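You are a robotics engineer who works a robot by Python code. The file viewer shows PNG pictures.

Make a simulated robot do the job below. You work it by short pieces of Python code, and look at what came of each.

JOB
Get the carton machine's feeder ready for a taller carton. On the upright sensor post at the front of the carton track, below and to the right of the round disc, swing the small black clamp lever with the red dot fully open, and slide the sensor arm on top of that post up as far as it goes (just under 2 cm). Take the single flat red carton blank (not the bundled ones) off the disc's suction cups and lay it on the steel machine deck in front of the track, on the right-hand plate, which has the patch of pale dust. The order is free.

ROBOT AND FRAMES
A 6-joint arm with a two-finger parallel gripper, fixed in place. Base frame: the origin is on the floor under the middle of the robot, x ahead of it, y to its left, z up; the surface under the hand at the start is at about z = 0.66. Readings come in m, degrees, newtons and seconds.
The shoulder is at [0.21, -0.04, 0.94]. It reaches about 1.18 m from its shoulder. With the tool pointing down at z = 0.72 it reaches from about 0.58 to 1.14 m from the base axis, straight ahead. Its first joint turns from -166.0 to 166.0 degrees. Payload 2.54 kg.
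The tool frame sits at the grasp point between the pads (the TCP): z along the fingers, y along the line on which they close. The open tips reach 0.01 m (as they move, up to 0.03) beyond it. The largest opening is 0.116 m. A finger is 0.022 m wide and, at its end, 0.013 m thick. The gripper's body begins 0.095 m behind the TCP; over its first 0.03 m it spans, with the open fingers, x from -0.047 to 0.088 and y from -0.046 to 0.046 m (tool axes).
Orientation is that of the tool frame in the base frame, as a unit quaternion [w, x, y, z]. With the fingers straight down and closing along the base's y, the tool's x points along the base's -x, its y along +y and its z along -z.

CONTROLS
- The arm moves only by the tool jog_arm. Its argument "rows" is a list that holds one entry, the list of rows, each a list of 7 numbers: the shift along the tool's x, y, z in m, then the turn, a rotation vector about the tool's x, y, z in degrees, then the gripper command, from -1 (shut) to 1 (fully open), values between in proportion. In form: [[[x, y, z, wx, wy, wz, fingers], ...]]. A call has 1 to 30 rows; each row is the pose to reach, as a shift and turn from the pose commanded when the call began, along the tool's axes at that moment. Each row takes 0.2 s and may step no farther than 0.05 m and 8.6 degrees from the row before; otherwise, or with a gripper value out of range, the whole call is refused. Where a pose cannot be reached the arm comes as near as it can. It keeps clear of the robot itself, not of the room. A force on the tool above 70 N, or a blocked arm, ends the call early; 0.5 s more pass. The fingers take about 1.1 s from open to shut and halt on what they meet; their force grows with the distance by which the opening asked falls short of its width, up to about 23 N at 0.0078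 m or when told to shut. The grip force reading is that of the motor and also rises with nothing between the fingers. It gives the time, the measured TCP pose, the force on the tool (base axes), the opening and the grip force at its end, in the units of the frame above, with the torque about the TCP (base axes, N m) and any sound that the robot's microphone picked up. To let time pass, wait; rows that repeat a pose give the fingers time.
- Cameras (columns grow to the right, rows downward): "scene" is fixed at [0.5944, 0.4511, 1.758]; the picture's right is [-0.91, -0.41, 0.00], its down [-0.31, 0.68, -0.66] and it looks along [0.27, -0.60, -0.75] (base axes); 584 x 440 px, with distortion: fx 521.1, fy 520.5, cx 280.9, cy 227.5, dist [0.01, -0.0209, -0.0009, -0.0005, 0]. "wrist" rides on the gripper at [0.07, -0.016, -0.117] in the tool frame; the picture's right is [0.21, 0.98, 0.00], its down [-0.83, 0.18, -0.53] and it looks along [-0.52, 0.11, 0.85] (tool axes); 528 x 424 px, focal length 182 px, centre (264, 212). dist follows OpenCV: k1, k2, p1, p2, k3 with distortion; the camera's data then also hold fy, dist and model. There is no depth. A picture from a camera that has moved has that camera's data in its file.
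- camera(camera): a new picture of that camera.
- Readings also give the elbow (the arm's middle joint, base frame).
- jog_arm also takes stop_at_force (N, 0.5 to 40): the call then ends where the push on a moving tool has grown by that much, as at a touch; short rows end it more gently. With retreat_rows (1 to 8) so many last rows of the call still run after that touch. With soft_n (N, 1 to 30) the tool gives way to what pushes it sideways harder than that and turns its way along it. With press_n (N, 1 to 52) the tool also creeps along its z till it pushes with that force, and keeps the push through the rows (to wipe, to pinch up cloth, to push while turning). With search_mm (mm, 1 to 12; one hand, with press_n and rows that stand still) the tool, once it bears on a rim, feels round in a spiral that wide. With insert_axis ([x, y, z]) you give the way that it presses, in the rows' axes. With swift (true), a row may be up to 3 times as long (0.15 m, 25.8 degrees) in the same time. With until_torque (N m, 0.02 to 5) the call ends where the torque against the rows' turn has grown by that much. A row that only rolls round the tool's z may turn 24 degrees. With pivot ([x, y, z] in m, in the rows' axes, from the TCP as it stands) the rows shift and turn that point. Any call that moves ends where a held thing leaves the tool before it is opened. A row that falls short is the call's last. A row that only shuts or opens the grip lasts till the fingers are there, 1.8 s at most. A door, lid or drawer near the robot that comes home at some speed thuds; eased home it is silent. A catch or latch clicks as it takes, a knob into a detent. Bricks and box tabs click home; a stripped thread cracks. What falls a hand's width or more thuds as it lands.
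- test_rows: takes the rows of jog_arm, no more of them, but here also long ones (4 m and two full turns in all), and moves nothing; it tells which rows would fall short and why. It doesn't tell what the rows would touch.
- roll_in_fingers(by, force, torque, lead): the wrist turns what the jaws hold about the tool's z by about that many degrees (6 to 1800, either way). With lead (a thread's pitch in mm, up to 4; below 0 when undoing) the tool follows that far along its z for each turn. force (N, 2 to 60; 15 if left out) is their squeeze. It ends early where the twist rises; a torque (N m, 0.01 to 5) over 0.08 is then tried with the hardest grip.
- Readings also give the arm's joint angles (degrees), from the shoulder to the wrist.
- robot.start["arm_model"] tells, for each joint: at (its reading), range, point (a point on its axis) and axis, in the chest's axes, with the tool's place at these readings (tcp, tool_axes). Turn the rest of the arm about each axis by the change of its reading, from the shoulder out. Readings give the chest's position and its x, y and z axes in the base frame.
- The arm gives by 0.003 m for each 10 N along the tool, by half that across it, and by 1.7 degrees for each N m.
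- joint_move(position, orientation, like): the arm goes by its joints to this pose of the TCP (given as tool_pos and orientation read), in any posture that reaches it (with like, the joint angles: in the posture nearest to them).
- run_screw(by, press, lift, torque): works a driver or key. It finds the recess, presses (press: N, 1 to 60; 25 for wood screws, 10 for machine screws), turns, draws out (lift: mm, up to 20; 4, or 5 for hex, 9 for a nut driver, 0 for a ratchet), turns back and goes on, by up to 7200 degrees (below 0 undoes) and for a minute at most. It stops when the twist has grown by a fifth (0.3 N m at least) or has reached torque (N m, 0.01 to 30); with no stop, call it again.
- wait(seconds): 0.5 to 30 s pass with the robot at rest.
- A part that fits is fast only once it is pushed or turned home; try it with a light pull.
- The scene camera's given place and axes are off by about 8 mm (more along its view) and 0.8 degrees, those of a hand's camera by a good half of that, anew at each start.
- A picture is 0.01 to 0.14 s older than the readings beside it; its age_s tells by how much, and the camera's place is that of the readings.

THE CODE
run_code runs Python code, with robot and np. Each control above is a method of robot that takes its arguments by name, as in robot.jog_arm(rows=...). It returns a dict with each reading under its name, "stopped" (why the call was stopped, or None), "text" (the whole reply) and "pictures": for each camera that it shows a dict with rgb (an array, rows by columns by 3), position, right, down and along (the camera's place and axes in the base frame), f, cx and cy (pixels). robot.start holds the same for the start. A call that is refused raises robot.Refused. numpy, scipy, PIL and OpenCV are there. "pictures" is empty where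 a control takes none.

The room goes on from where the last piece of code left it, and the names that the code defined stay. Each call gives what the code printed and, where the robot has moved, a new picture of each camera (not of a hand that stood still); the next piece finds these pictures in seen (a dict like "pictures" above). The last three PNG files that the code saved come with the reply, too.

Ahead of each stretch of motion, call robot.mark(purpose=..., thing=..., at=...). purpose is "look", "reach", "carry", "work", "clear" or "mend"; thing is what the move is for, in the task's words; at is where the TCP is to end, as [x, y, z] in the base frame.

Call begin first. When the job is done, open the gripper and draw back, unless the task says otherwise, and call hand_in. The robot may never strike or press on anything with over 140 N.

Request:
begin()

```text
The code runs in /workdir/runs/start0.
time_s: 0.0
tool_pos: [0.8501, -0.0607, 1.1735]
orientation: [0.0, 0.0, 1.0, -0.001]
ft_force: [0.2, 0.6, -0.2]
wrist_torque: [0.02, 0.02, -0.01]
gripper_width: 0.1158
finger_force: 0.1
joint angles: [1.8, 19.5, 0.0, 81.2, -0.1, 89.9, -1.8]
elbow: [0.3624, -0.0459, 1.3595]
chest position: [0.2122, -0.0003, 0.9392]
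chest axes: [[1.0, 0.0, -0.0009], [0.0, 1.0, 0.0003], [0.0009, -0.0003, 1.0]]
at 0 s; pictures: scene, wrist
```

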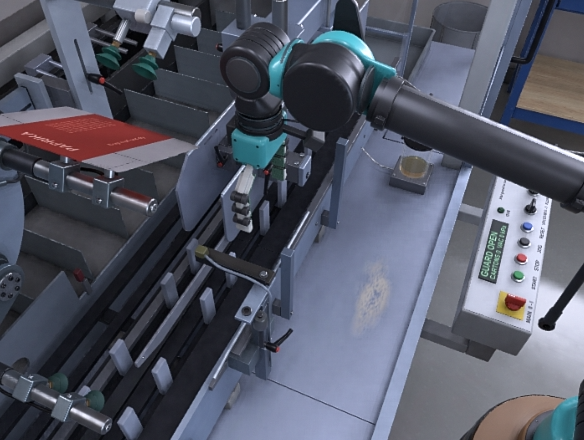

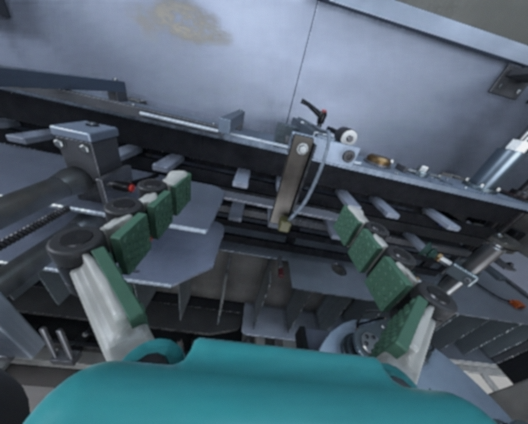

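```python
from PIL import Image
import cv2, json
s=robot.start
print({k:v for k,v in s.items() if k not in('pictures',)})
for k,p in s['pictures'].items():
    print(k,{a:b for a,b in p.items() if a!='rgb'})
def save(img,name,box=None,sc=3):
    im=Image.fromarray(img)
    if box: im=im.crop(box)
    im=im.resize((im.width*sc,im.height*sc),Image.BICUBIC); im.save(name)
save(s['pictures']['scene']['rgb'],'s0.png',sc=3)
save(s['pictures']['wrist']['rgb'],'w0.png',sc=3)
save(s['pictures']['scene']['rgb'],'s0c.png',box=(180,220,340,400),sc=7)
```

```text
{'stopped': None, 'text': 'time_s: 0.0\ntool_pos: [0.8501, -0.0607, 1.1735]\norientation: [0.0, 0.0, 1.0, -0.001]\nft_force: [0.2, 0.6, -0.2]\nwrist_torque: [0.02, 0.02, -0.01]\ngripper_width: 0.1158\nfinger_force: 0.1\njoint angles: [1.8, 19.5, 0.0, 81.2, -0.1, 89.9, -1.8]\nelbow: [0.3624, -0.0459, 1.3595]\nchest position: [0.2122, -0.0003, 0.9392]\nchest axes: [[1.0, 0.0, -0.0009], [0.0, 1.0, 0.0003], [0.0009, -0.0003, 1.0]]', 'time_s': 0.0, 'tool_pos': [0.8501, -0.0607, 1.1735], 'orientation': [0.0, 0.0, 1.0, -0.001], 'ft_force': [0.2, 0.6, -0.2], 'wrist_torque': [0.02, 0.02, -0.01], 'gripper_width': 0.1158, 'finger_force': 0.1, 'joint angles': [1.8, 19.5, 0.0, 81.2, -0.1, 89.9, -1.8], 'elbow': [0.3624, -0.0459, 1.3595], 'chest position': [0.2122, -0.0003, 0.9392], 'chest axes': [[1.0, 0.0, -0.0009], [0.0, 1.0, 0.0003], [0.0009, -0.0003, 1.0]], 'arm_model': {'at': [1.81, 19.51, 0.0, 81.19, -0.07, 89.93, -1.77], 'range': [[-164.0, 164.0], [-52.0, 84.0], [0.0, 0.0], [28.0, 167.0], [-164.0, 164.0], [-115.0, 115.0], [-172.0, 172.0]], 'point': [[-0.0007, -0.0398, -0.1591], [-0.0009, -0.0397, 0.0009], [0.0436, -0.0411, 0.1268], [0.1474, -0.0443, 0.4207], [0.5372, -0.0566, 0.4815], [0.6372, -0.0598, 0.4816], [0.6373, -0.0599, 0.4166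]], 'axis': [[0.0009, -0.0003, -1.0], [0.0, 0.0, 0.0], [0.0, 0.0, 0.0], [0.0, 0.0, 0.0], [0.9995, -0.0316, 0.0009], [0.0316, 0.9995, -0.0015], [0.0022, -0.0015, -1.0]], 'slides': [False, False, False, False, False, False, False], 'tcp': [0.6377, -0.0602, 0.2366], 'tool_axes': [[-1.0, 0.0007, -0.0022], [0.0007, 1.0, -0.0015], [0.0022, -0.0015, -1.0]]}}
scene {'position': array([0.5944, 0.4511, 1.758 ]), 'right': array([-0.9111, -0.4121,  0.    ]), 'down': array([-0.3094,  0.6839, -0.6607]), 'along': array([ 0.2723, -0.602 , -0.7507]), 'f': 521.1, 'cx': 280.9, 'cy': 227.5, 'fy': 520.5, 'dist': array([ 0.01  , -0.0209, -0.0009, -0.0005,  0.    ]), 'model': 'radial', 'age_s': 0.035}
wrist {'position': array([ 0.7796, -0.0751,  1.2906]), 'right': array([-0.2139,  0.9769, -0.0021]), 'down': array([0.8253, 0.1818, 0.5346]), 'along': array([ 0.5226,  0.1126, -0.8451]), 'f': 182.3, 'cx': 264.0, 'cy': 212.0, 'age_s': 0.053}
at 0 s; pictures: s0.png, w0.png, s0c.png
```

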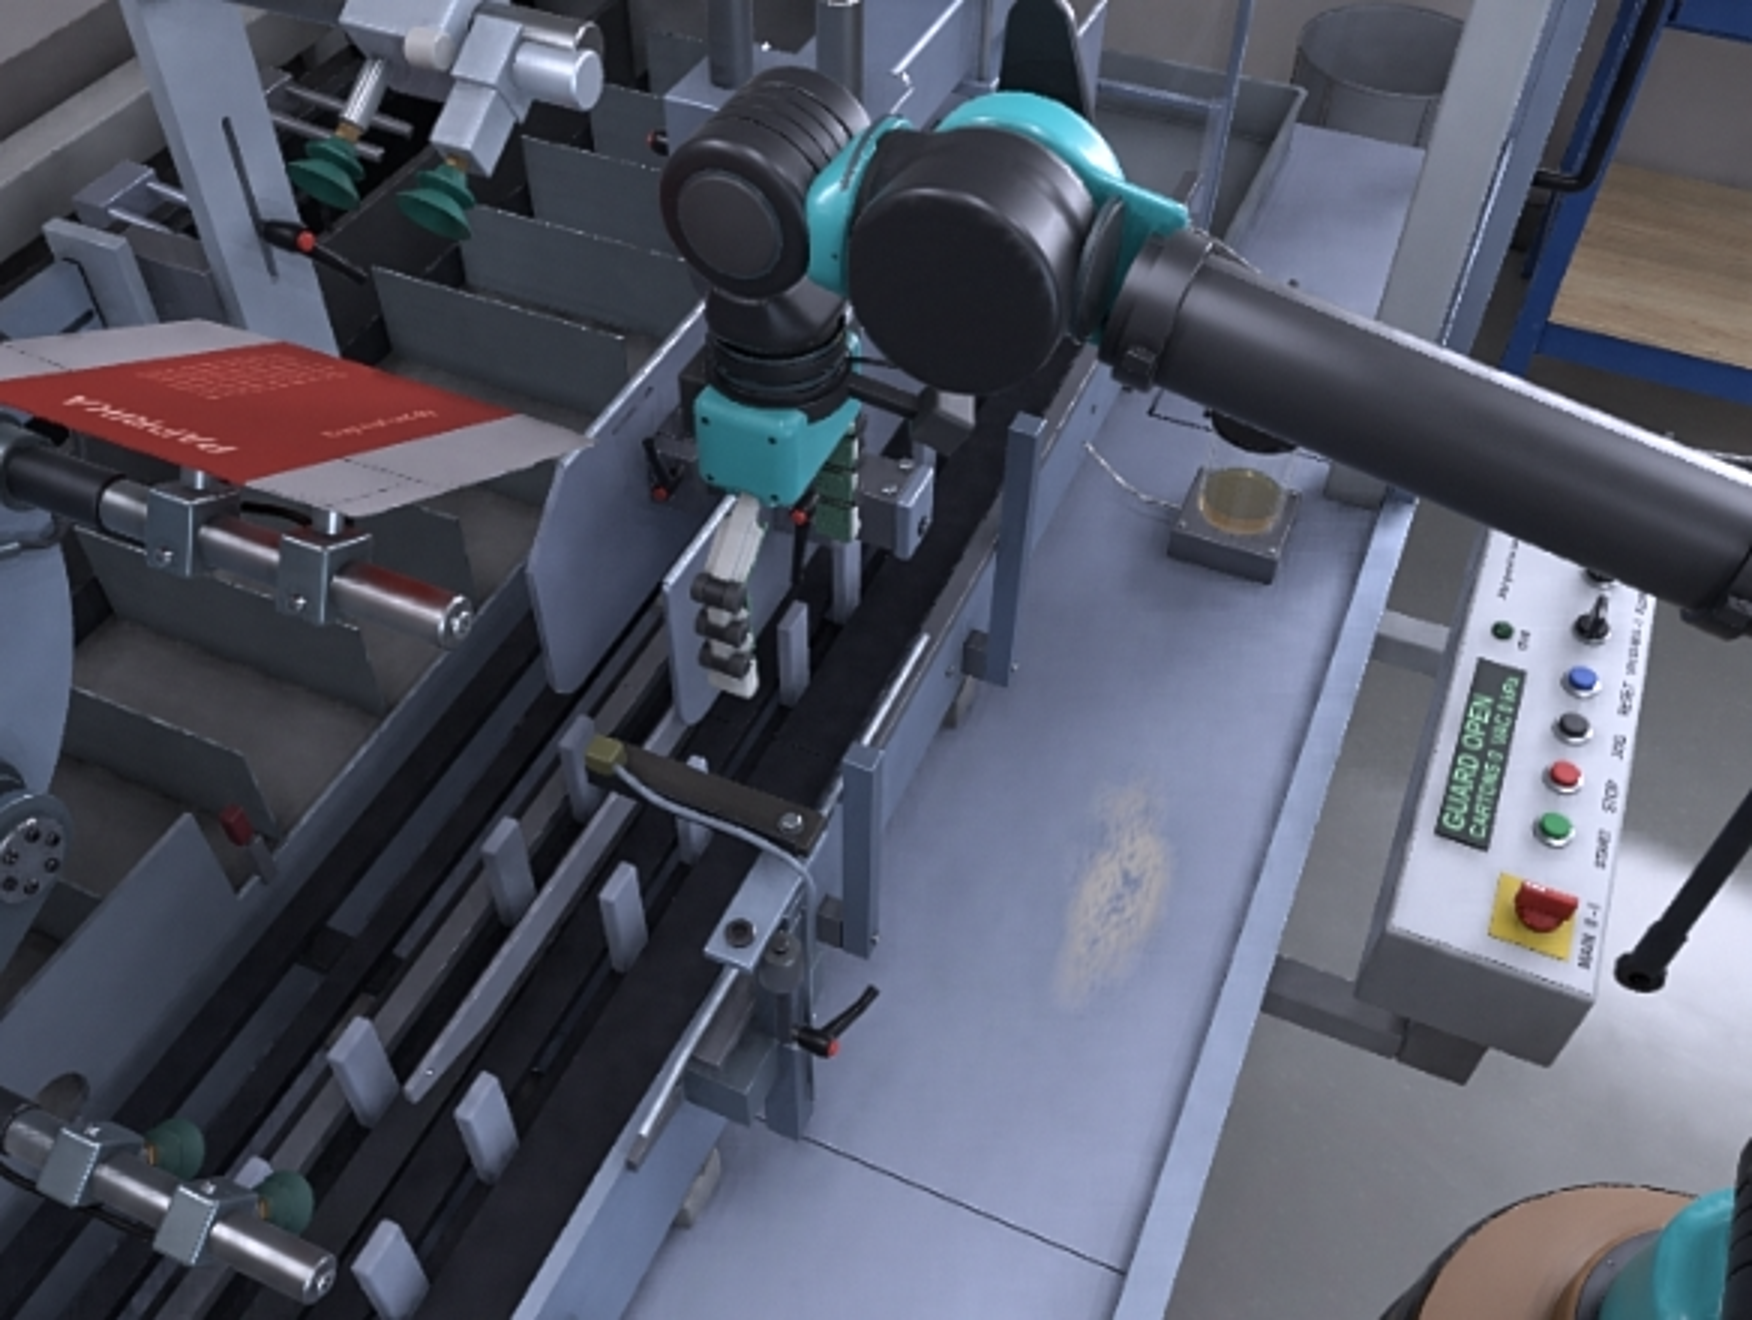

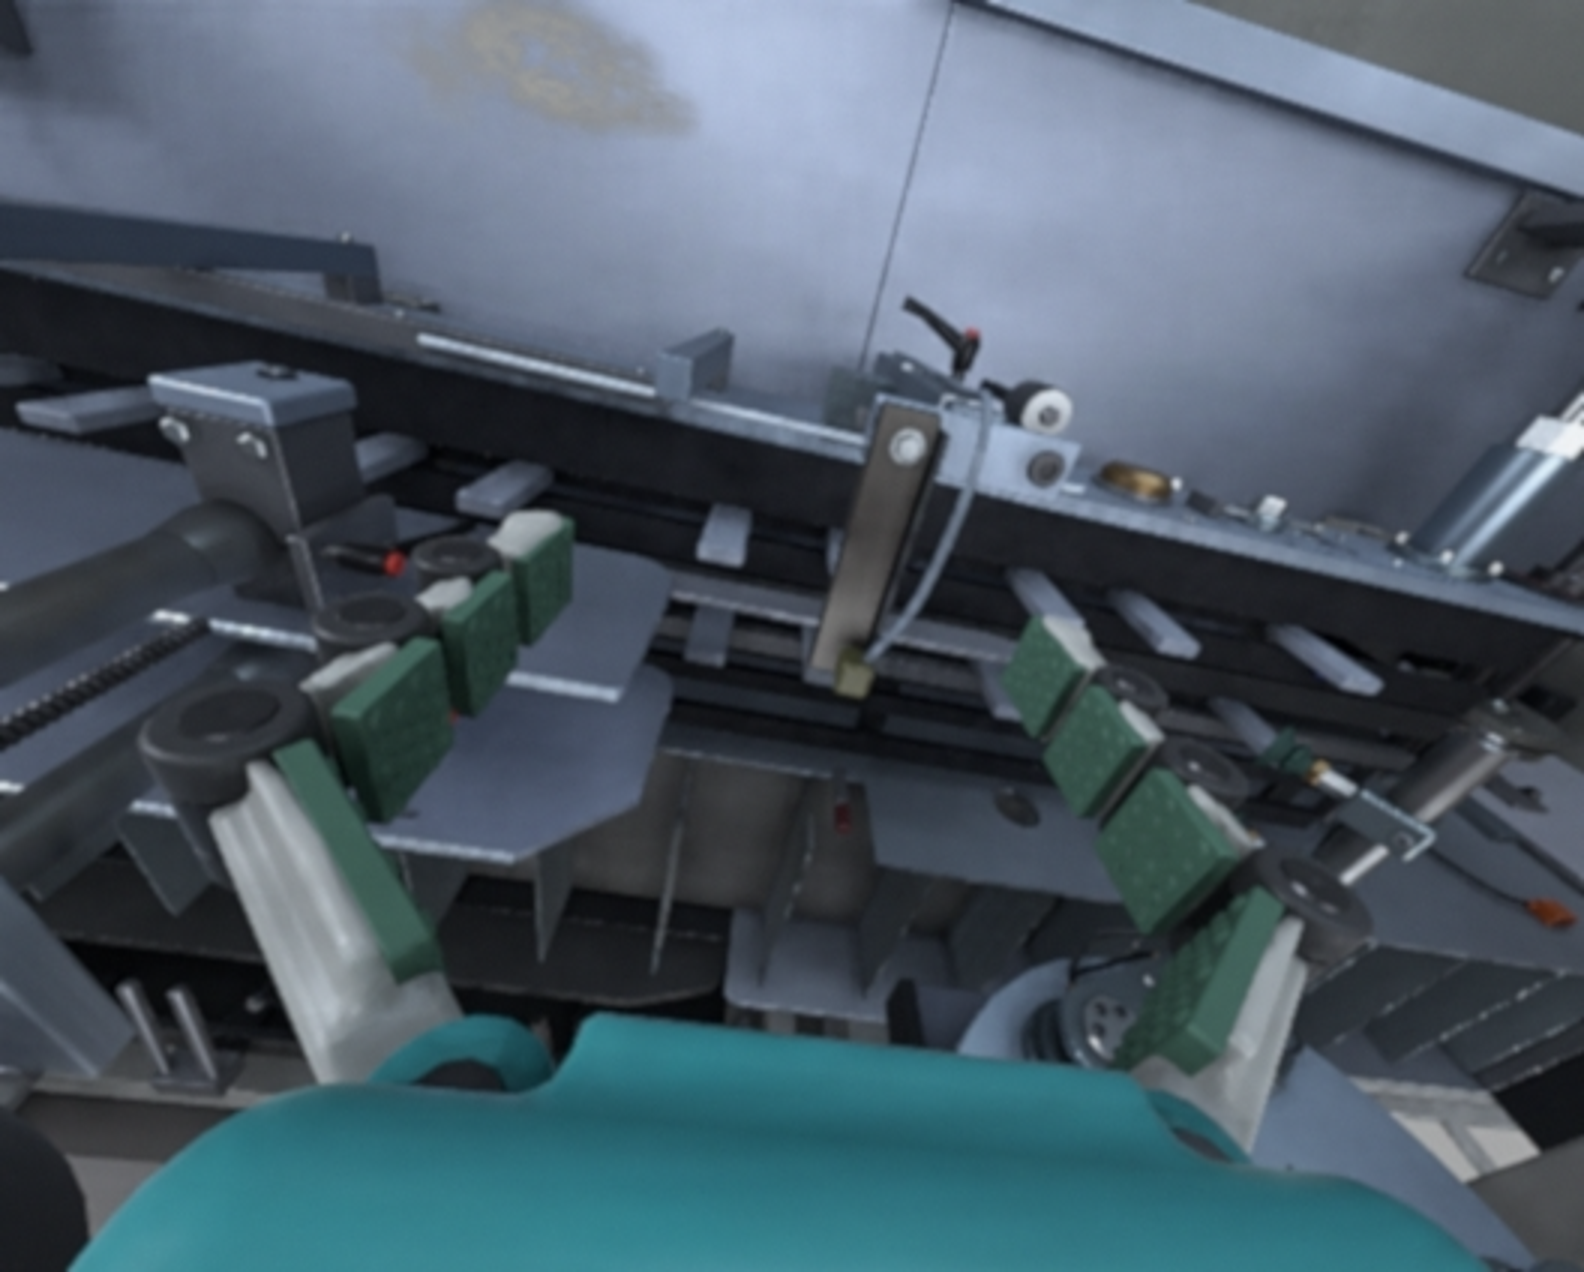

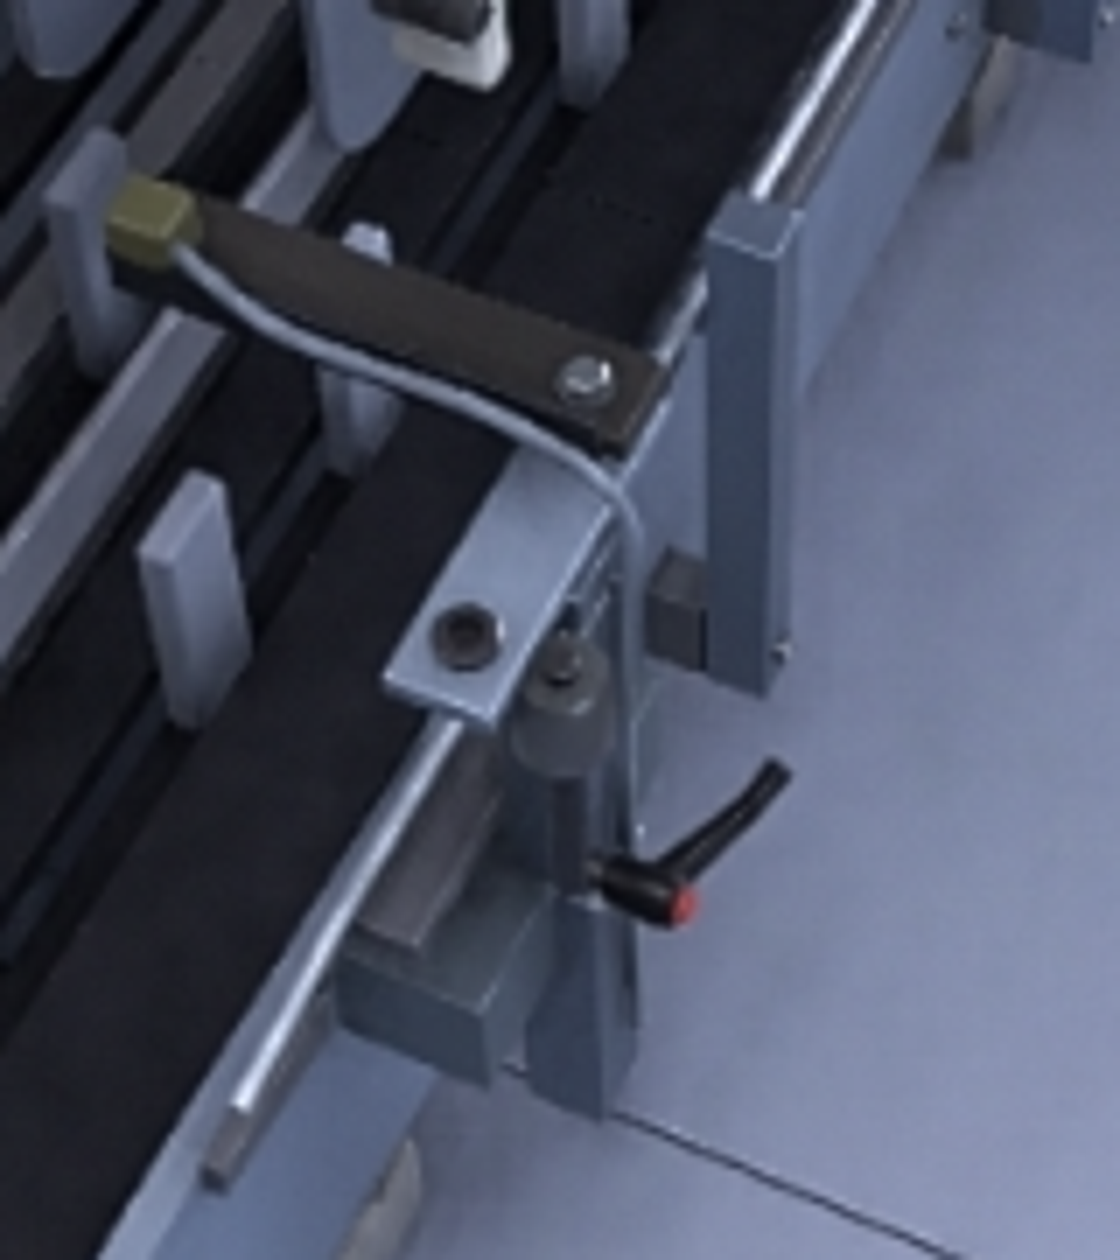

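```python
from scipy.spatial.transform import Rotation as Rot
def ray(p,u,v):
    if 'dist' in p and p['dist'] is not None:
        K=np.array([[p['f'],0,p['cx']],[0,p.get('fy',p['f']),p['cy']],[0,0,1]])
        x,y=cv2.undistortPoints(np.array([[[u,v]]],float),K,np.array(p['dist'],float))[0,0]
    else:
        x=(u-p['cx'])/p['f']; y=(v-p['cy'])/p['f']
    d=np.array(p['along'])+x*np.array(p['right'])+y*np.array(p['down'])
    return np.array(p['position'],float),d/np.linalg.norm(d)
def proj(p,X):
    d=np.array(X,float)-p['position']
    x,y,z=d@p['right'],d@p['down'],d@p['along']
    if 'dist' in p and p['dist'] is not None:
        K=np.array([[p['f'],0,p['cx']],[0,p.get('fy',p['f']),p['cy']],[0,0,1]])
        return cv2.projectPoints(np.array([[x,y,z]]),np.zeros(3),np.zeros(3),K,np.array(p['dist'],float))[0][0,0]
    return np.array([p['cx']+p['f']*x/z,p['cy']+p['f']*y/z])
def tri(*obs):
    A=np.zeros((3,3));b=np.zeros(3);R=[]
    for p,u,v in obs:
        o,d=ray(p,u,v);M=np.eye(3)-np.outer(d,d);A+=M;b+=M@o;R.append((o,M))
    X=np.linalg.solve(A,b)
    return X.round(4),[round(float(np.linalg.norm(M@(X-o))),4) for o,M in R]
def onz(p,u,v,z):
    o,d=ray(p,u,v);return (o+d*(z-o[2])/d[2]).round(4)
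S0=s['pictures']['scene'];W0=s['pictures']['wrist']
def c(x,sc=3,o=0): return (x+0.5)/sc-0.5+o
pts={'dot':((831,1047),(973,335)),'tip':((873,990),(908,302)),'bolt':((791,822),(906,446)),'cap':((739,934),(1046,468)),
'sensor':((604,750),(853,680)),'seam_edge':((1123,1273),(952,3)),'knob':((783,942),(1048,412)),'post2top':((862,755),(675,380)),'dust':((1120,890),(545,60)),'red':((235,822),(843,817)),
'plate_c1':((706,949),(1078,492)),'plate_c2':((750,966),(1079,443)),'lever2dot':((800,517),(395,563)),'hubbase':((800,1037),(960,372))}
for k,(a,b) in pts.items():
    print(k,tri((S0,c(a[0]),c(a[1])),(W0,c(b[0]),c(b[1]))))
save(W0['rgb'],'w0c.png',box=(260,80,380,240),sc=8)
save(S0['rgb'],'s0d.png',box=(0,80,220,240),sc=7)
```

```text
dot (array([0.7837, 0.0379, 0.9102]), [0.0055, 0.0055])
tip (array([ 0.7758, -0.0068,  0.9132]), [0.0055, 0.0055])
bolt (array([ 0.831 , -0.014 ,  1.0446]), [0.0061, 0.0061])
cap (array([0.8288, 0.0568, 1.0314]), [0.006, 0.006])
sensor (array([ 0.9496, -0.0066,  1.0554]), [0.0041, 0.0041])
seam_edge (array([0.5821, 0.0033, 0.6928]), [0.0054, 0.0054])
knob (array([0.8062, 0.0486, 1.0271]), [0.0061, 0.0061])
post2top (array([ 0.837 , -0.1266,  0.9753]), [0.0055, 0.0055])
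dust (array([ 0.6791, -0.2892,  0.7028]), [0.0055, 0.0055])
red (array([1.2009, 0.0648, 0.9319]), [0.0043, 0.0043])
plate_c1 (array([0.8371, 0.0751, 1.0358]), [0.0079, 0.0079])
plate_c2 (array([0.8158, 0.0693, 1.0263]), [0.0062, 0.0062])
lever2dot (array([ 0.9441, -0.2543,  1.0311]), [0.0036, 0.0036])
hubbase (array([0.8045, 0.0384, 0.9072]), [0.0051, 0.0051])
at 0 s; pictures: w0c.png, s0d.png
```

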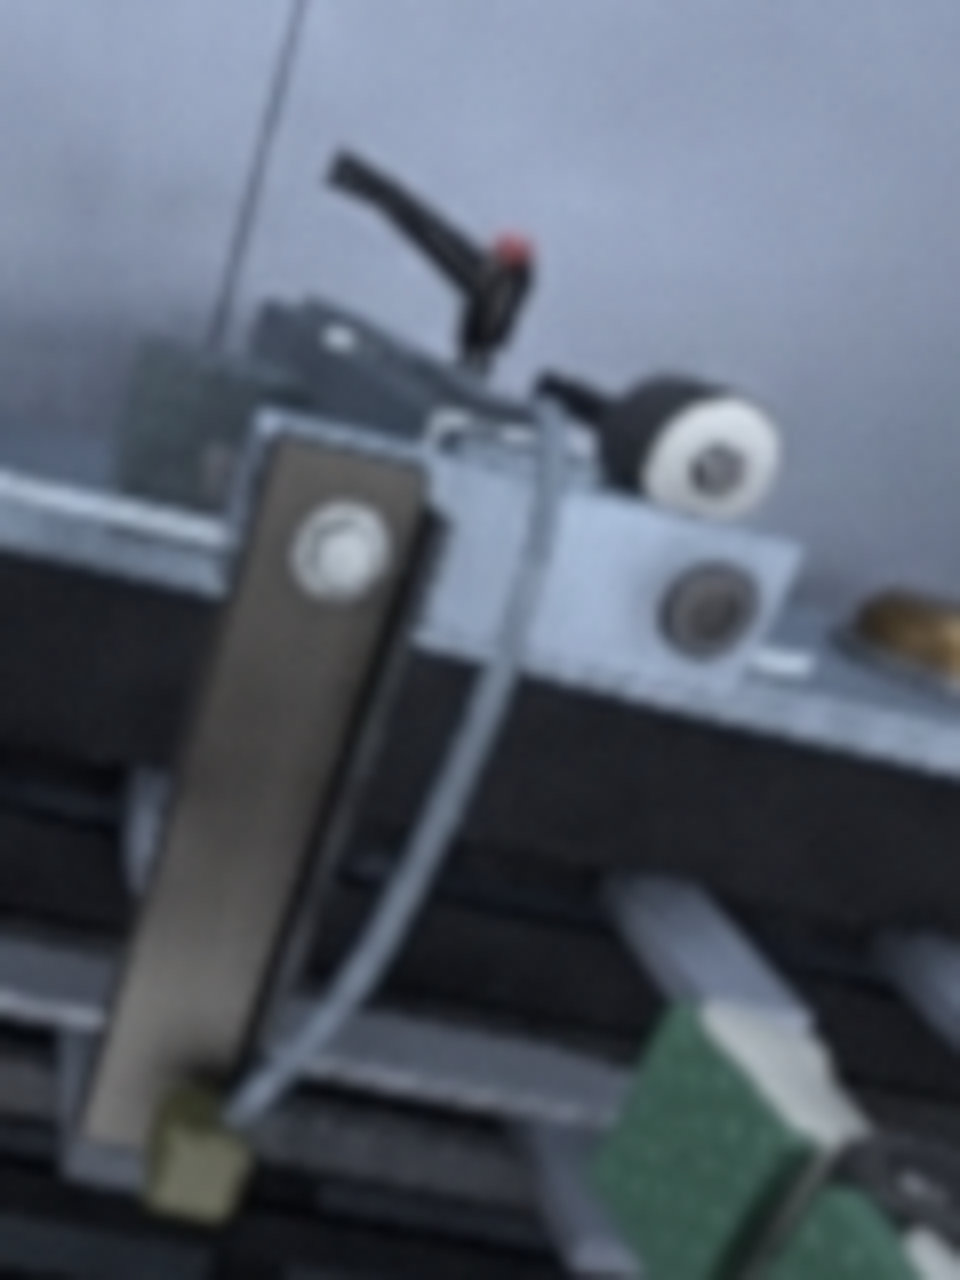

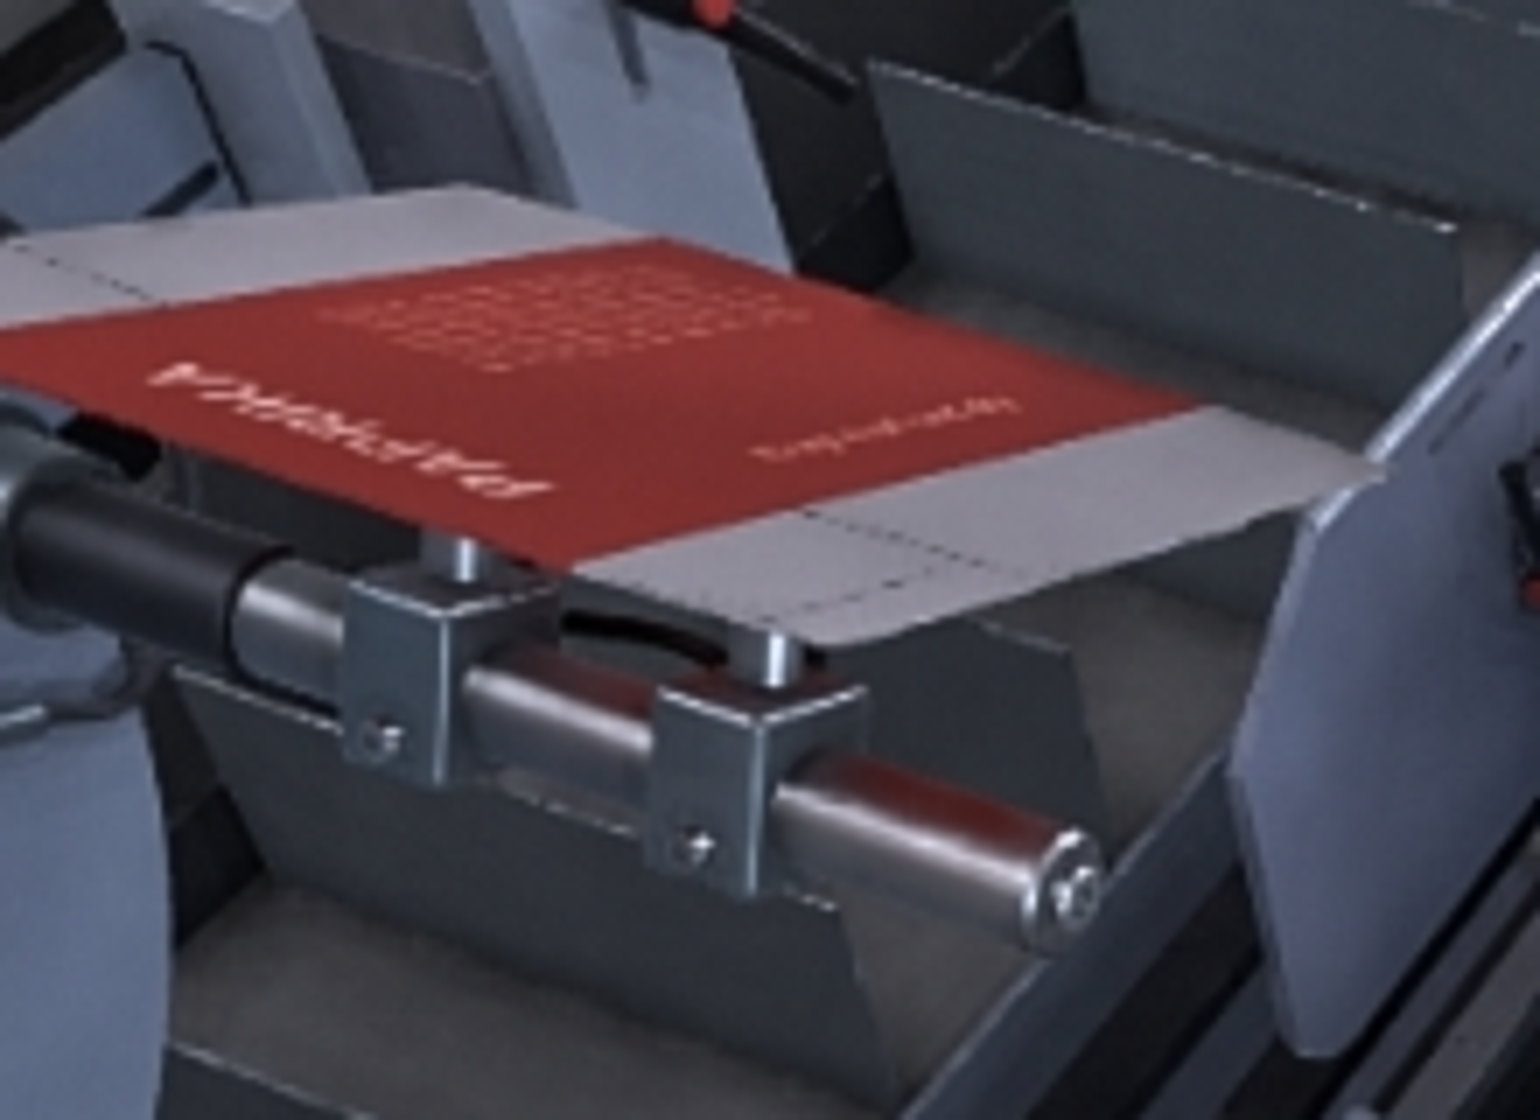

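```python
def sc7(u,v): return (c(u,7,0),c(v,7,80))
A=sc7(460,185);B=sc7(1392,470);C=sc7(822,652)
def onx(p,u,v,x):
    o,d=ray(p,u,v);return (o+d*(x-o[0])/d[0]).round(4)
def ony(p,u,v,y):
    o,d=ray(p,u,v);return (o+d*(y-o[1])/d[1]).round(4)
for xf in (0.85,0.88,0.91,0.94,0.97):
    b=onx(S0,*B,xf);cc=onx(S0,*C,xf);a=ony(S0,*A,b[1])
    d=cc-b
    print(xf,b,cc,a,'w',np.linalg.norm(d).round(3),'tilt',np.degrees(np.arctan2(d[2],d[1])).round(1),'shaft end',onx(S0,*sc7(1070,890),xf))
T=np.array(s['tool_pos'])
for dy in(0.058,0.071,-0.058,-0.071):
    for dx in (-0.011,0.011):
        print(dx,dy,(proj(S0,T+[dx,dy,-0.01])+.5)*3,(proj(W0,T+[dx,dy,-0.01])+.5)*3)
save(S0['rgb'],'s0e.png',box=(210,110,330,250),sc=8)
```

```text
0.85 [0.85   0.0972 1.4011] [0.85   0.2156 1.4633] [1.0258 0.0972 1.4006] w 0.134 tilt 27.7 shaft end [0.85   0.1861 1.3943]
0.88 [0.88   0.0557 1.3592] [0.88   0.188  1.4287] [1.0763 0.0557 1.3587] w 0.149 tilt 27.7 shaft end [0.88   0.155  1.3516]
0.91 [0.91   0.0141 1.3174] [0.91   0.1603 1.3941] [1.1271 0.0141 1.3167] w 0.165 tilt 27.7 shaft end [0.91   0.1239 1.3089]
0.94 [ 0.94   -0.0274  1.2755] [0.94   0.1327 1.3595] [ 1.1776 -0.0274  1.2748] w 0.181 tilt 27.7 shaft end [0.94   0.0928 1.2662]
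0.97 [ 0.97   -0.0689  1.2336] [0.97   0.1051 1.3249] [ 1.2282 -0.0689  1.2328] w 0.196 tilt 27.7 shaft end [0.97   0.0617 1.2235]
-0.011 0.058 [772.73203206 697.35027498] [1010.78239935  616.31900631]
0.011 0.058 [733.70123556 683.82608699] [978.71450437 680.6437499 ]
-0.011 0.071 [761.25133693 715.32162678] [1055.52501319  625.25447646]
0.011 0.071 [721.91773449 701.52626121] [1020.52845416  688.3457201 ]
-0.011 -0.058 [865.87536522 551.49837345] [568.1330321  527.91826552]
0.011 -0.058 [829.36090202 540.07665016] [568.25355392 605.03840707]
-0.011 -0.071 [875.37636678 536.61595308] [513.07247341 516.92221642]
0.011 -0.071 [839.12454299 525.39892842] [517.60164584 595.70851863]
at 0 s; pictures: s0e.png
```

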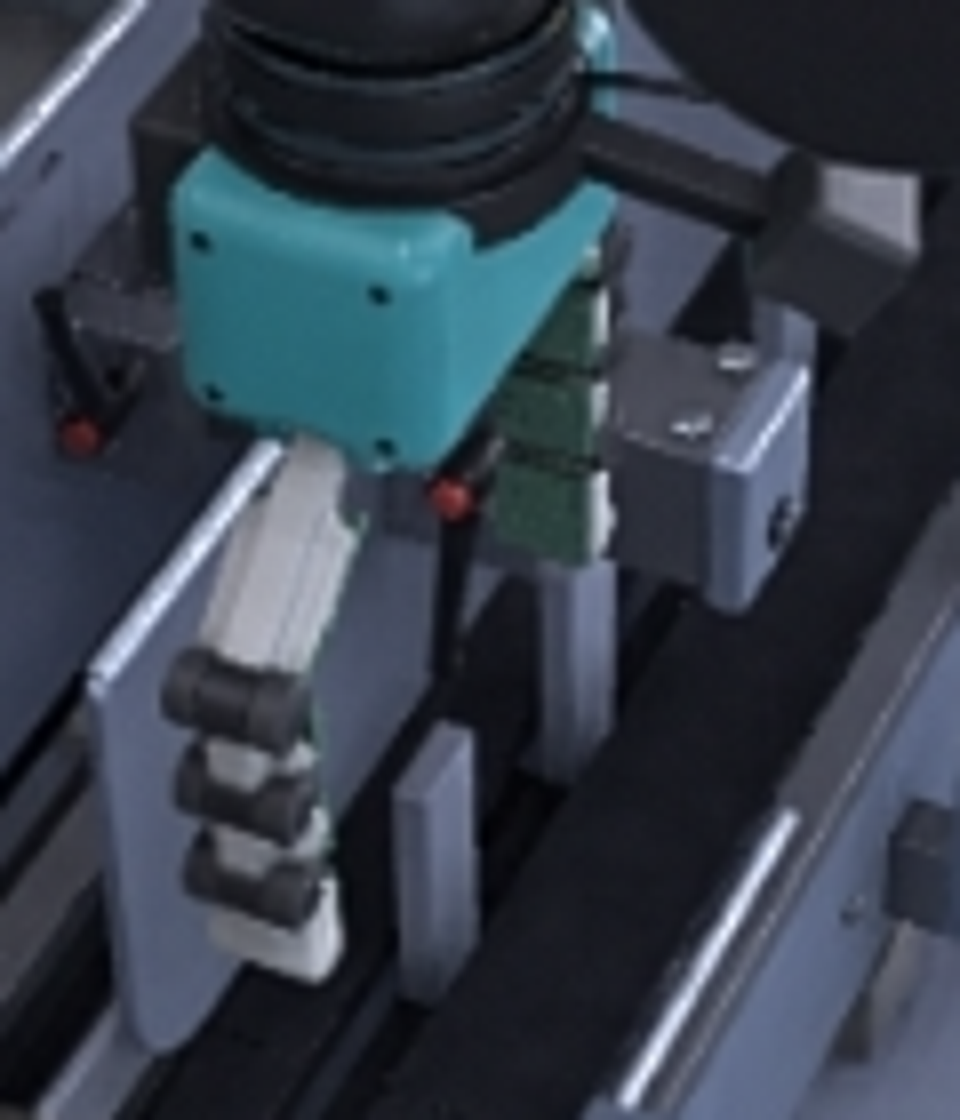

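```python
from scipy.optimize import least_squares
from scipy.spatial.transform import Slerp
from scipy.interpolate import CubicSpline, PchipInterpolator
am=s['arm_model'];CH=np.array(s['chest position']);CA=np.array(s['chest axes']).T
idx=[0,1,3,4,5,6]
Pj=np.array(am['point'])[idx];Ax=np.array(am['axis'])[idx];Ax[1]=Ax[2]=[0.0316,0.9995,0.0003]
Ax/=np.linalg.norm(Ax,axis=1)[:,None];Q0=np.array(am['at'])[idx]
def q2R(q): return Rot.from_quat([q[1],q[2],q[3],q[0]]).as_matrix()
def R2q(R):
    x,y,z,w=Rot.from_matrix(R).as_quat();return [w,x,y,z]
def fk(q,full=False):
    R=np.eye(3);t=np.zeros(3);P=[]
    for i in range(6):
        P.append(CH+CA@(R@Pj[i]+t))
        Ri=Rot.from_rotvec(Ax[i]*np.radians(q[i]-Q0[i])).as_matrix()
        t=t+R@(Pj[i]-Ri@Pj[i]);R=R@Ri
    p=CH+CA@(R@np.array(am['tcp'])+t);Rt=CA@R@np.array(am['tool_axes']).T
    return (p,Rt,P) if full else (p,Rt)
def ik(p,R,q0):
    def f(q):
        a,b=fk(q);return np.r_[(a-p)*1000,Rot.from_matrix(b@R.T).as_rotvec()*300,(q-q0)*1e-3]
    r=least_squares(f,q0);return r.x,np.abs(r.fun[:6]).max()
def Rzx(z,x):
    z=np.array(z,float);z/=np.linalg.norm(z);x=np.array(x,float);x-=z*(x@z);x/=np.linalg.norm(x);return np.c_[x,np.cross(z,x),z]
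print(fk(Q0))
RL=Rzx([1,0,0],[0,1,0])
for x in (0.70,0.72,0.74,0.77):
    print(x,[np.round(v,1) for v in ik(np.array([x,0.01,0.91]),RL,np.array([0,0,150,0,-60,90.]))])
cmd={'p':np.array(s['tool_pos']),'R':q2R(s['orientation']),'g':1.0}
def mkrows(poses):
    rows=[]
    for p,R,g in poses:
        rows.append([*map(float,cmd['R'].T@(np.array(p)-cmd['p'])),*map(float,np.degrees(Rot.from_matrix(cmd['R'].T@R).as_rotvec())),float(g)])
    return rows
def steps(poses):
    pp,RR=cmd['p'],cmd['R'];m=[]
    for p,R,g in poses:
        m.append((np.linalg.norm(p-pp),np.degrees(Rot.from_matrix(RR.T@R).magnitude())));pp,RR=p,R
    return np.max(m,axis=0).round(3)
qL,_=ik(np.array([0.715,0.01,0.92]),RL,np.array([0,0,150,0,-60,90.]))
poses=[]
for t in np.linspace(0,1,21)[1:]:
    q=Q0+(qL-Q0)*t;p,R=fk(q);poses.append((p,R,0))
    print(round(t,2),q.round(0),p.round(3),R[:,2].round(2))
print(steps(poses));print(robot.test_rows(rows=[mkrows(poses)])['text'])
```

```text
(array([ 0.85011294, -0.06057098,  1.17520801]), array([[-1.00000198e+00,  6.98650000e-04,  1.30000000e-03],
       [ 7.00660000e-04,  1.00000045e+00, -1.20000000e-03],
       [-1.29979000e-03, -1.20063000e-03, -1.00000243e+00]]))
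0.7 [array([-11.5,  11.3, 167.3,  11.8, -78.2,  87.5]), np.float64(0.0)]
0.72 [array([-10.7,  12.9, 164.8,  11. , -77.3,  87.5]), np.float64(0.0)]
0.74 [array([-10. ,  14.5, 162.3,  10.3, -76.3,  87.5]), np.float64(0.0)]
0.77 [array([ -9. ,  16.8, 158.4,   9.4, -74.7,  87.5]), np.float64(0.0)]
0.05 [ 1. 19. 85.  0. 82.  3.] [ 0.869 -0.051  1.145] [ 0.08  0.01 -1.  ]
0.1 [ 1. 19. 90.  1. 73.  7.] [ 0.886 -0.042  1.116] [ 0.16  0.02 -0.99]
0.15 [-0. 18. 94.  2. 65. 12.] [ 0.9   -0.033  1.089] [ 0.24  0.03 -0.97]
0.2 [-1. 18. 98.  2. 57. 16.] [ 0.911 -0.023  1.063] [ 0.31  0.04 -0.95]
0.25 [ -1.  17. 102.   3.  49.  20.] [ 0.92  -0.014  1.039] [ 0.38  0.05 -0.92]
0.3 [ -2.  17. 107.   3.  40.  25.] [ 0.926 -0.006  1.017] [ 0.45  0.05 -0.89]
0.35 [ -3.  16. 111.   4.  32.  29.] [0.93  0.002 0.996] [ 0.52  0.06 -0.85]
0.4 [ -3.  16. 115.   4.  24.  34.] [0.93  0.009 0.978] [ 0.59  0.07 -0.81]
0.45 [ -4.  15. 119.   5.  16.  38.] [0.928 0.015 0.961] [ 0.65  0.07 -0.76]
0.5 [ -5.  15. 123.   6.   7.  43.] [0.922 0.02  0.947] [ 0.71  0.07 -0.7 ]
0.55 [ -5.  14. 128.   6.  -1.  47.] [0.914 0.023 0.935] [ 0.76  0.07 -0.65]
0.6 [ -6.  14. 132.   7.  -9.  52.] [0.903 0.026 0.924] [ 0.81  0.06 -0.59]
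0.65 [ -6.  13. 136.   7. -18.  56.] [0.889 0.027 0.916] [ 0.85  0.06 -0.52]
0.7 [ -7.  13. 140.   8. -26.  60.] [0.872 0.028 0.91 ] [ 0.89  0.05 -0.45]
0.75 [ -8.  13. 144.   8. -34.  65.] [0.852 0.027 0.906] [ 0.92  0.04 -0.38]
0.8 [ -8.  12. 149.   9. -42.  69.] [0.83  0.025 0.905] [ 0.95  0.03 -0.31]
0.85 [ -9.  12. 153.  10. -51.  74.] [0.805 0.022 0.905] [ 0.97  0.02 -0.23]
0.9 [-10.  11. 157.  10. -59.  78.] [0.777 0.019 0.908] [ 0.99  0.01 -0.16]
0.95 [-10.  11. 161.  11. -67.  83.] [0.747 0.015 0.913] [ 1.    0.01 -0.08]
1.0 [-11.  10. 166.  11. -75.  87.] [0.715 0.01  0.92 ] [ 1. -0.  0.]
[0.036 6.425]
would fall short: row 18, 19, 20 (row 18: joint 3 at its end (1 is at the shoulder); short by 0.028 m and 6.0 degrees; no clear posture reaches the last pose from here; it does with the tool turned by [0.0, 30.0, 0.0] degrees about the base axes)
at 0 s; pictures: scene, wrist
```

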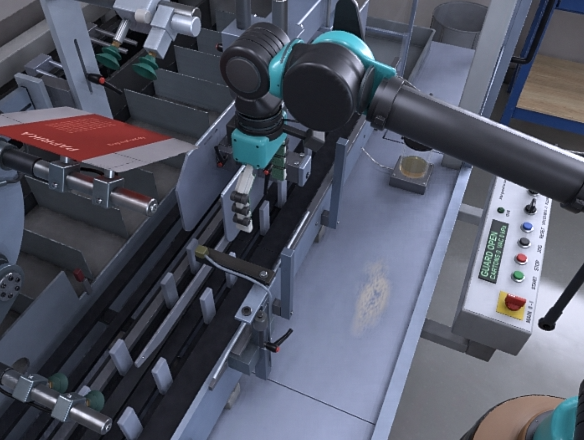

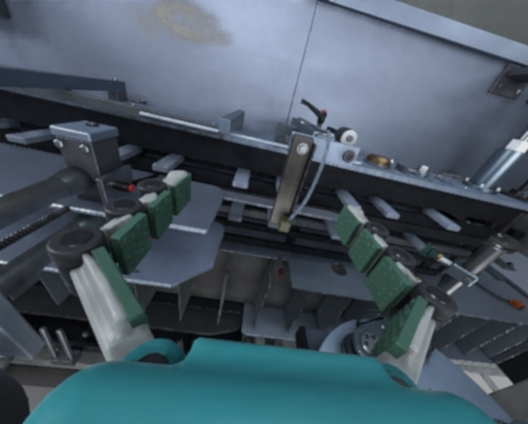

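```python
def Rp(pitch,roll=0,yaw=0):
    # pitch down from +X, yaw about Z; roll 0: camera below, 90: camera left(+Y), -90: camera right
    R=Rzx([1,0,0],[0,0,-1])
    return Rot.from_euler('z',yaw,degrees=True).as_matrix()@Rot.from_euler('y',pitch,degrees=True).as_matrix()@R@Rot.from_euler('z',roll,degrees=True).as_matrix()
print(Rp(0,90).round(2))
for pitch in (0,15,30,45,60):
    for x in (0.70,0.74,0.78,0.82):
        p=np.array([x,0.02,0.91]);R=Rp(pitch,0)
        q,e=ik(p,R,np.array([0,10,130,0,-30,0.]))
        print(pitch,x,q.round(0),robot.test_rows(rows=[mkrows([(p,R,0)])])['text'][:150])
```

```text
[[ 0.  0.  1.]
 [ 1.  0.  0.]
 [-0.  1.  0.]]
0 0.7 [-14.  11. 167.  14. -78.  -3.] would fall short: row 1 (row 1: joint 3 at its end (1 is at the shoulder); short by 0.04 m and 11.0 degrees; no clear posture reaches the last pose fr
0 0.74 [-12.  15. 162.  12. -76.  -3.] would fall short: row 1 (row 1: joint 3 at its end (1 is at the shoulder); short by 0.035 m and 10.0 degrees; no clear posture reaches the last pose f
0 0.78 [-10.  18. 157.  11. -74.  -3.] would fall short: row 1 (row 1: joint 3 at its end (1 is at the shoulder); short by 0.029 m and 9.0 degrees; no clear posture reaches the last pose fr
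0 0.82 [ -9.  21. 152.  10. -72.  -3.] would fall short: row 1 (row 1: joint 3 at its end (1 is at the shoulder); short by 0.023 m and 7.0 degrees; no clear posture reaches the last pose fr
15 0.7 [-13.  -2. 166.  17. -49.  -8.] would fall short: row 1 (row 1: joint 3 at its end (1 is at the shoulder); short by 0.011 m and 3.0 degrees; no clear posture reaches the last pose fr
15 0.74 [-12.   3. 161.  15. -49.  -7.] would fall short: row 1 (row 1: joint 3 at its end (1 is at the shoulder); short by 0.007 m and 2.0 degrees; no clear posture reaches the last pose fr
15 0.78 [-10.   8. 156.  13. -48.  -6.] every row is in reach
15 0.82 [ -9.  12. 151.  12. -47.  -6.] every row is in reach
30 0.7 [-12.  -9. 161.  27. -24. -19.] every row is in reach
30 0.74 [-11.  -3. 156.  24. -24. -16.] every row is in reach
30 0.78 [-10.   2. 151.  21. -24. -15.] every row is in reach
30 0.82 [ -9.   7. 146.  19. -23. -14.] every row is in reach
45 0.7 [-11. -10. 154. 102.  -8. -95.] every row is in reach
45 0.74 [-10.  -4. 149.  97.  -7. -90.] every row is in reach
45 0.78 [ -9.   1. 144. -85.   6.  91.] every row is in reach
45 0.82 [ -8.   6. 139. -81.   6.  87.] every row is in reach
60 0.7 [ -9.  -6. 146. -13.  22.  20.] every row is in reach
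60 0.74 [ -8.  -1. 141. -12.  21.  18.] every row is in reach
60 0.78 [ -8.   4. 136. -11.  21.  16.] every row is in reach
60 0.82 [ -7.   9. 130.  -9.  22.  15.] every row is in reach
at 0 s; pictures: scene, wrist
```

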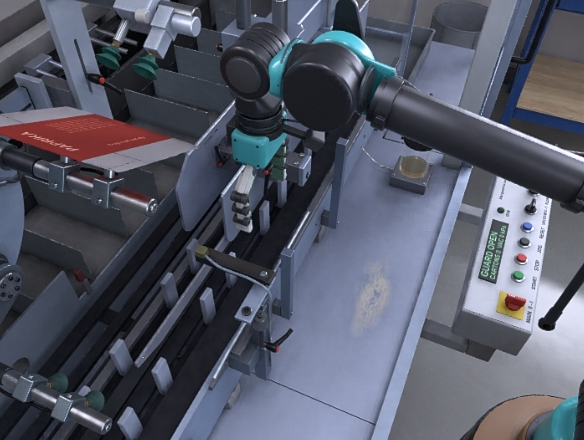

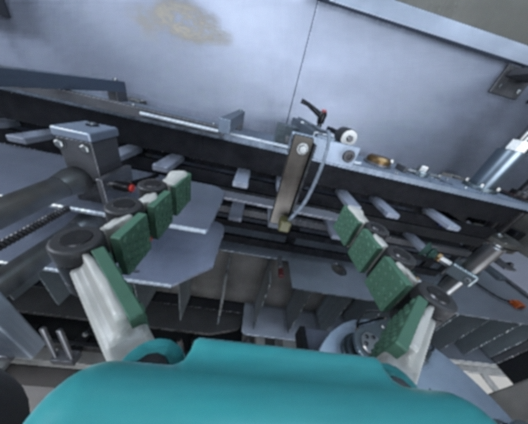

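```python
LOG=[]
def gw(w): return float(np.clip(-1+2*w/0.116,-1,1))
def ease(n): 
    t=np.arange(1,n+1)/n;return t-np.sin(2*np.pi*t)/(2*np.pi)*0.8
def bez(P,t):
    P=[np.array(p,float) for p in P]
    while len(P)>1: P=[a*(1-t)+b*t for a,b in zip(P,P[1:])]
    return P[0]
def az(p): return np.degrees(np.arctan2(p[1]+0.0401,p[0]-0.2115))
def brief(r):
    print({k:r[k] for k in r if k not in('pictures','text','chest position','chest axes','arm_model')})
def go(poses,test=True,**kw):
    rows=mkrows(poses)
    if test:
        t=robot.test_rows(rows=[rows])['text']
        if 'every row is in reach' not in t: raise RuntimeError(t)
    r=robot.jog_arm(rows=[rows],**kw)
    if r['stopped']:
        cmd['p']=np.array(r['tool_pos']);cmd['R']=q2R(r['orientation'])
    else:
        cmd['p']=np.array(poses[-1][0],float);cmd['R']=poses[-1][1]
    cmd['g']=poses[-1][2]
    LOG.append(r);brief(r)
    return r
P2=np.array([0.70,0.008,0.955])
poses=[]
for t in ease(20):
    p=bez([cmd['p'],[0.70,-0.03,1.15],P2],t)
    yaw=az(p)*min(1,t*4)
    poses.append((p,Rp(90-62*t,90*t,yaw),gw(0.116-(0.116-0.03)*min(1,t*1.5))))
print(steps(poses));q=Q0
for p,R,g in poses:
    q,e=ik(p,R,q);print(p.round(3),q.round(0))
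robot.mark(purpose='reach',thing='black clamp lever with the red dot',at=P2.tolist())
r=go(poses)
```

```text
[0.025 9.283]
[ 0.847 -0.06   1.173] [ 2. 19. 83.  0. 89. -1.]
[ 0.843 -0.059  1.172] [ 2. 18. 84.  0. 88.  1.]
[ 0.836 -0.058  1.171] [ 2. 16. 86.  0. 86.  3.]
[ 0.827 -0.056  1.169] [ 1. 13. 90.  0. 83.  6.]
[ 0.816 -0.053  1.165] [ 1. 10. 94.  0. 79. 10.]
[ 0.801 -0.049  1.16 ] [ 1.  6. 99.  0. 74. 16.]
[ 0.785 -0.045  1.151] [  1.   2. 105.  -0.  68.  22.]
[ 0.768 -0.04   1.14 ] [ -0.  -3. 112.  -0.  61.  29.]
[ 0.752 -0.034  1.125] [ -1.  -7. 119.  -0.  53.  37.]
[ 0.738 -0.028  1.107] [ -1. -12. 126.  -0.  45.  45.]
[ 0.725 -0.022  1.086] [ -2. -15. 133.  -0.  36.  53.]
[ 0.716 -0.016  1.064] [ -3. -18. 140.   0.  27.  61.]
[ 0.709 -0.01   1.041] [ -3. -20. 145.   0.  19.  68.]
[ 0.705 -0.005  1.019] [ -4. -20. 150.   0.  10.  74.]
[ 0.702 -0.001  1.   ] [ -4. -20. 153.   0.   3.  79.]
[0.701 0.002 0.985] [ -5. -19. 156.  -0.  -4.  83.]
[0.7   0.004 0.973] [ -5. -18. 158.  -0.  -9.  86.]
[0.7   0.006 0.965] [ -5. -17. 159.  -0. -12.  88.]
[0.7   0.007 0.959] [ -5. -16. 160.  -0. -15.  89.]
[0.7   0.008 0.955] [ -6. -15. 160.  -0. -16.  90.]
Traceback (most recent call last):
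  File "code6", line 36, in <module>
    r=go(poses)
  File "code6", line 18, in go
    r=robot.jog_arm(rows=[rows],**kw)
Refused: row 9 steps farther than a row can; nothing moved
at 0 s; pictures: scene, wrist
```

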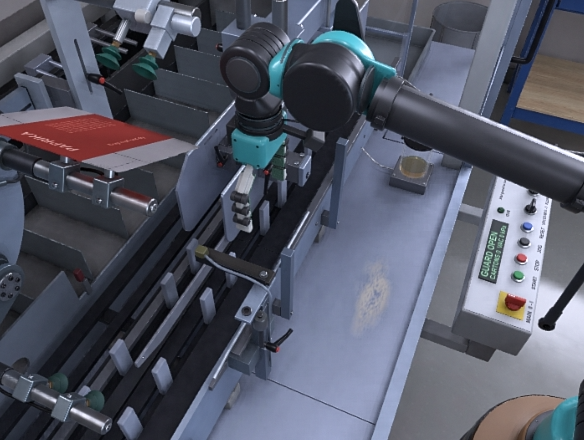

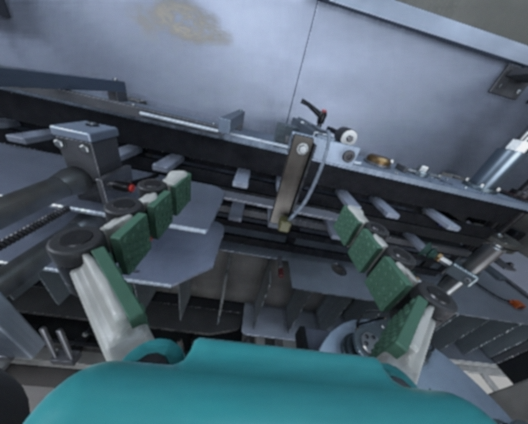

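```python
poses=[]
for t in ease(23):
    p=bez([cmd['p'],[0.70,-0.03,1.15],P2],t)
    yaw=az(p)*min(1,t*4)
    poses.append((p,Rp(90-62*t,90*t,yaw),gw(0.116-(0.116-0.03)*min(1,t*1.5))))
print(steps(poses))
robot.mark(purpose='reach',thing='black clamp lever with the red dot',at=P2.tolist())
r=go(poses)
```

```text
[0.022 8.118]
{'stopped': None, 'time_s': 5.7, 'tool_pos': [0.7001, 0.0083, 0.9573], 'orientation': [0.344, 0.575, 0.636, 0.382], 'ft_force': [-1.0, -1.0, -0.6], 'wrist_torque': [-0.01, 0.0, -0.04], 'gripper_width': 0.0302, 'finger_force': 0.1, 'joint angles': [-5.5, -9.6, 0.0, 140.8, 0.6, 27.9, 89.4], 'elbow': [0.1348, -0.0452, 1.3758], "joints allow a turn about the tool's z of": [80.0, -260.0]}
at 6 s; pictures: scene, wrist
```

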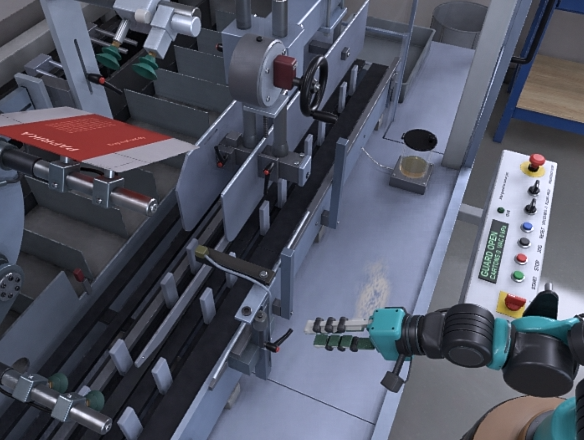

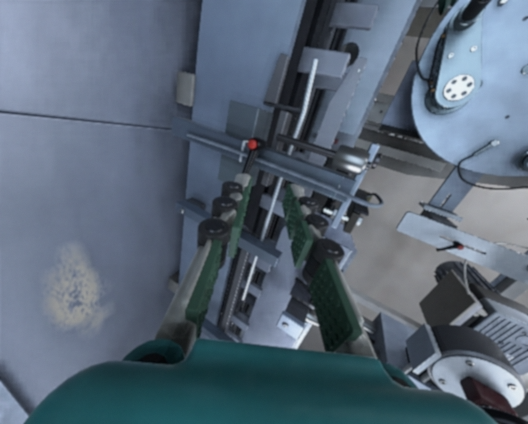

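```python
L1=np.hypot(np.hypot(0.1474+.0009,0.0046),0.4207-0.0009);L2=np.hypot(np.hypot(0.5372-0.1474,0.0123),0.4815-0.4207)
def fk(q,full=False):
    Rz=Rot.from_euler('z',-q[0],degrees=True).as_matrix()
    sh=np.array([-0.0008,-0.0398,0.0009]);a,b=np.radians(q[1]),np.radians(q[2])
    el=sh+Rz@np.array([L1*np.sin(a),0,L1*np.cos(a)]);w=el+Rz@np.array([L2*np.sin(b),0,L2*np.cos(b)])
    w2=w+Rz@np.array([0.1,0,0])
    R=Rz@Rot.from_euler('x',q[3],degrees=True).as_matrix()@Rp(q[4],q[5])
    p=w2+R[:,2]*0.2467
    if full: return CH+CA@p,CA@R,[CH+CA@v for v in(sh,el,w,w2)]
    return CH+CA@p,CA@R
def J(r): return np.array(r['joint angles'])[idx]
for rr in (s,r):
    p,R=fk(J(rr));print(p.round(4),rr['tool_pos'],np.degrees(Rot.from_matrix(R.T@q2R(rr['orientation'])).as_rotvec()).round(2))
S1=seen['scene'];W1=seen['wrist']
print({a:b for a,b in W1.items() if a!='rgb'})
save(W1['rgb'],'w1.png',sc=3)
save(W1['rgb'],'w1c.png',box=(200,90,400,250),sc=8)
save(S1['rgb'],'s1c.png',box=(220,260,420,410),sc=8)
```

```text
[ 0.8504 -0.0607  1.1729] [0.8501, -0.0607, 1.1735] [0.03 0.05 0.  ]
[0.7023 0.0084 0.9574] [0.7001, 0.0083, 0.9573] [ 0.16  0.04 -0.02]
{'position': array([0.5813, 0.0686, 0.9974]), 'right': array([0.4335, 0.2579, 0.8634]), 'down': array([-0.3006, -0.8619,  0.4084]), 'along': array([ 0.8495, -0.4367, -0.2961]), 'f': 182.3, 'cx': 264.0, 'cy': 212.0, 'age_s': 0.039}
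at 6 s; pictures: w1.png, w1c.png, s1c.png
```

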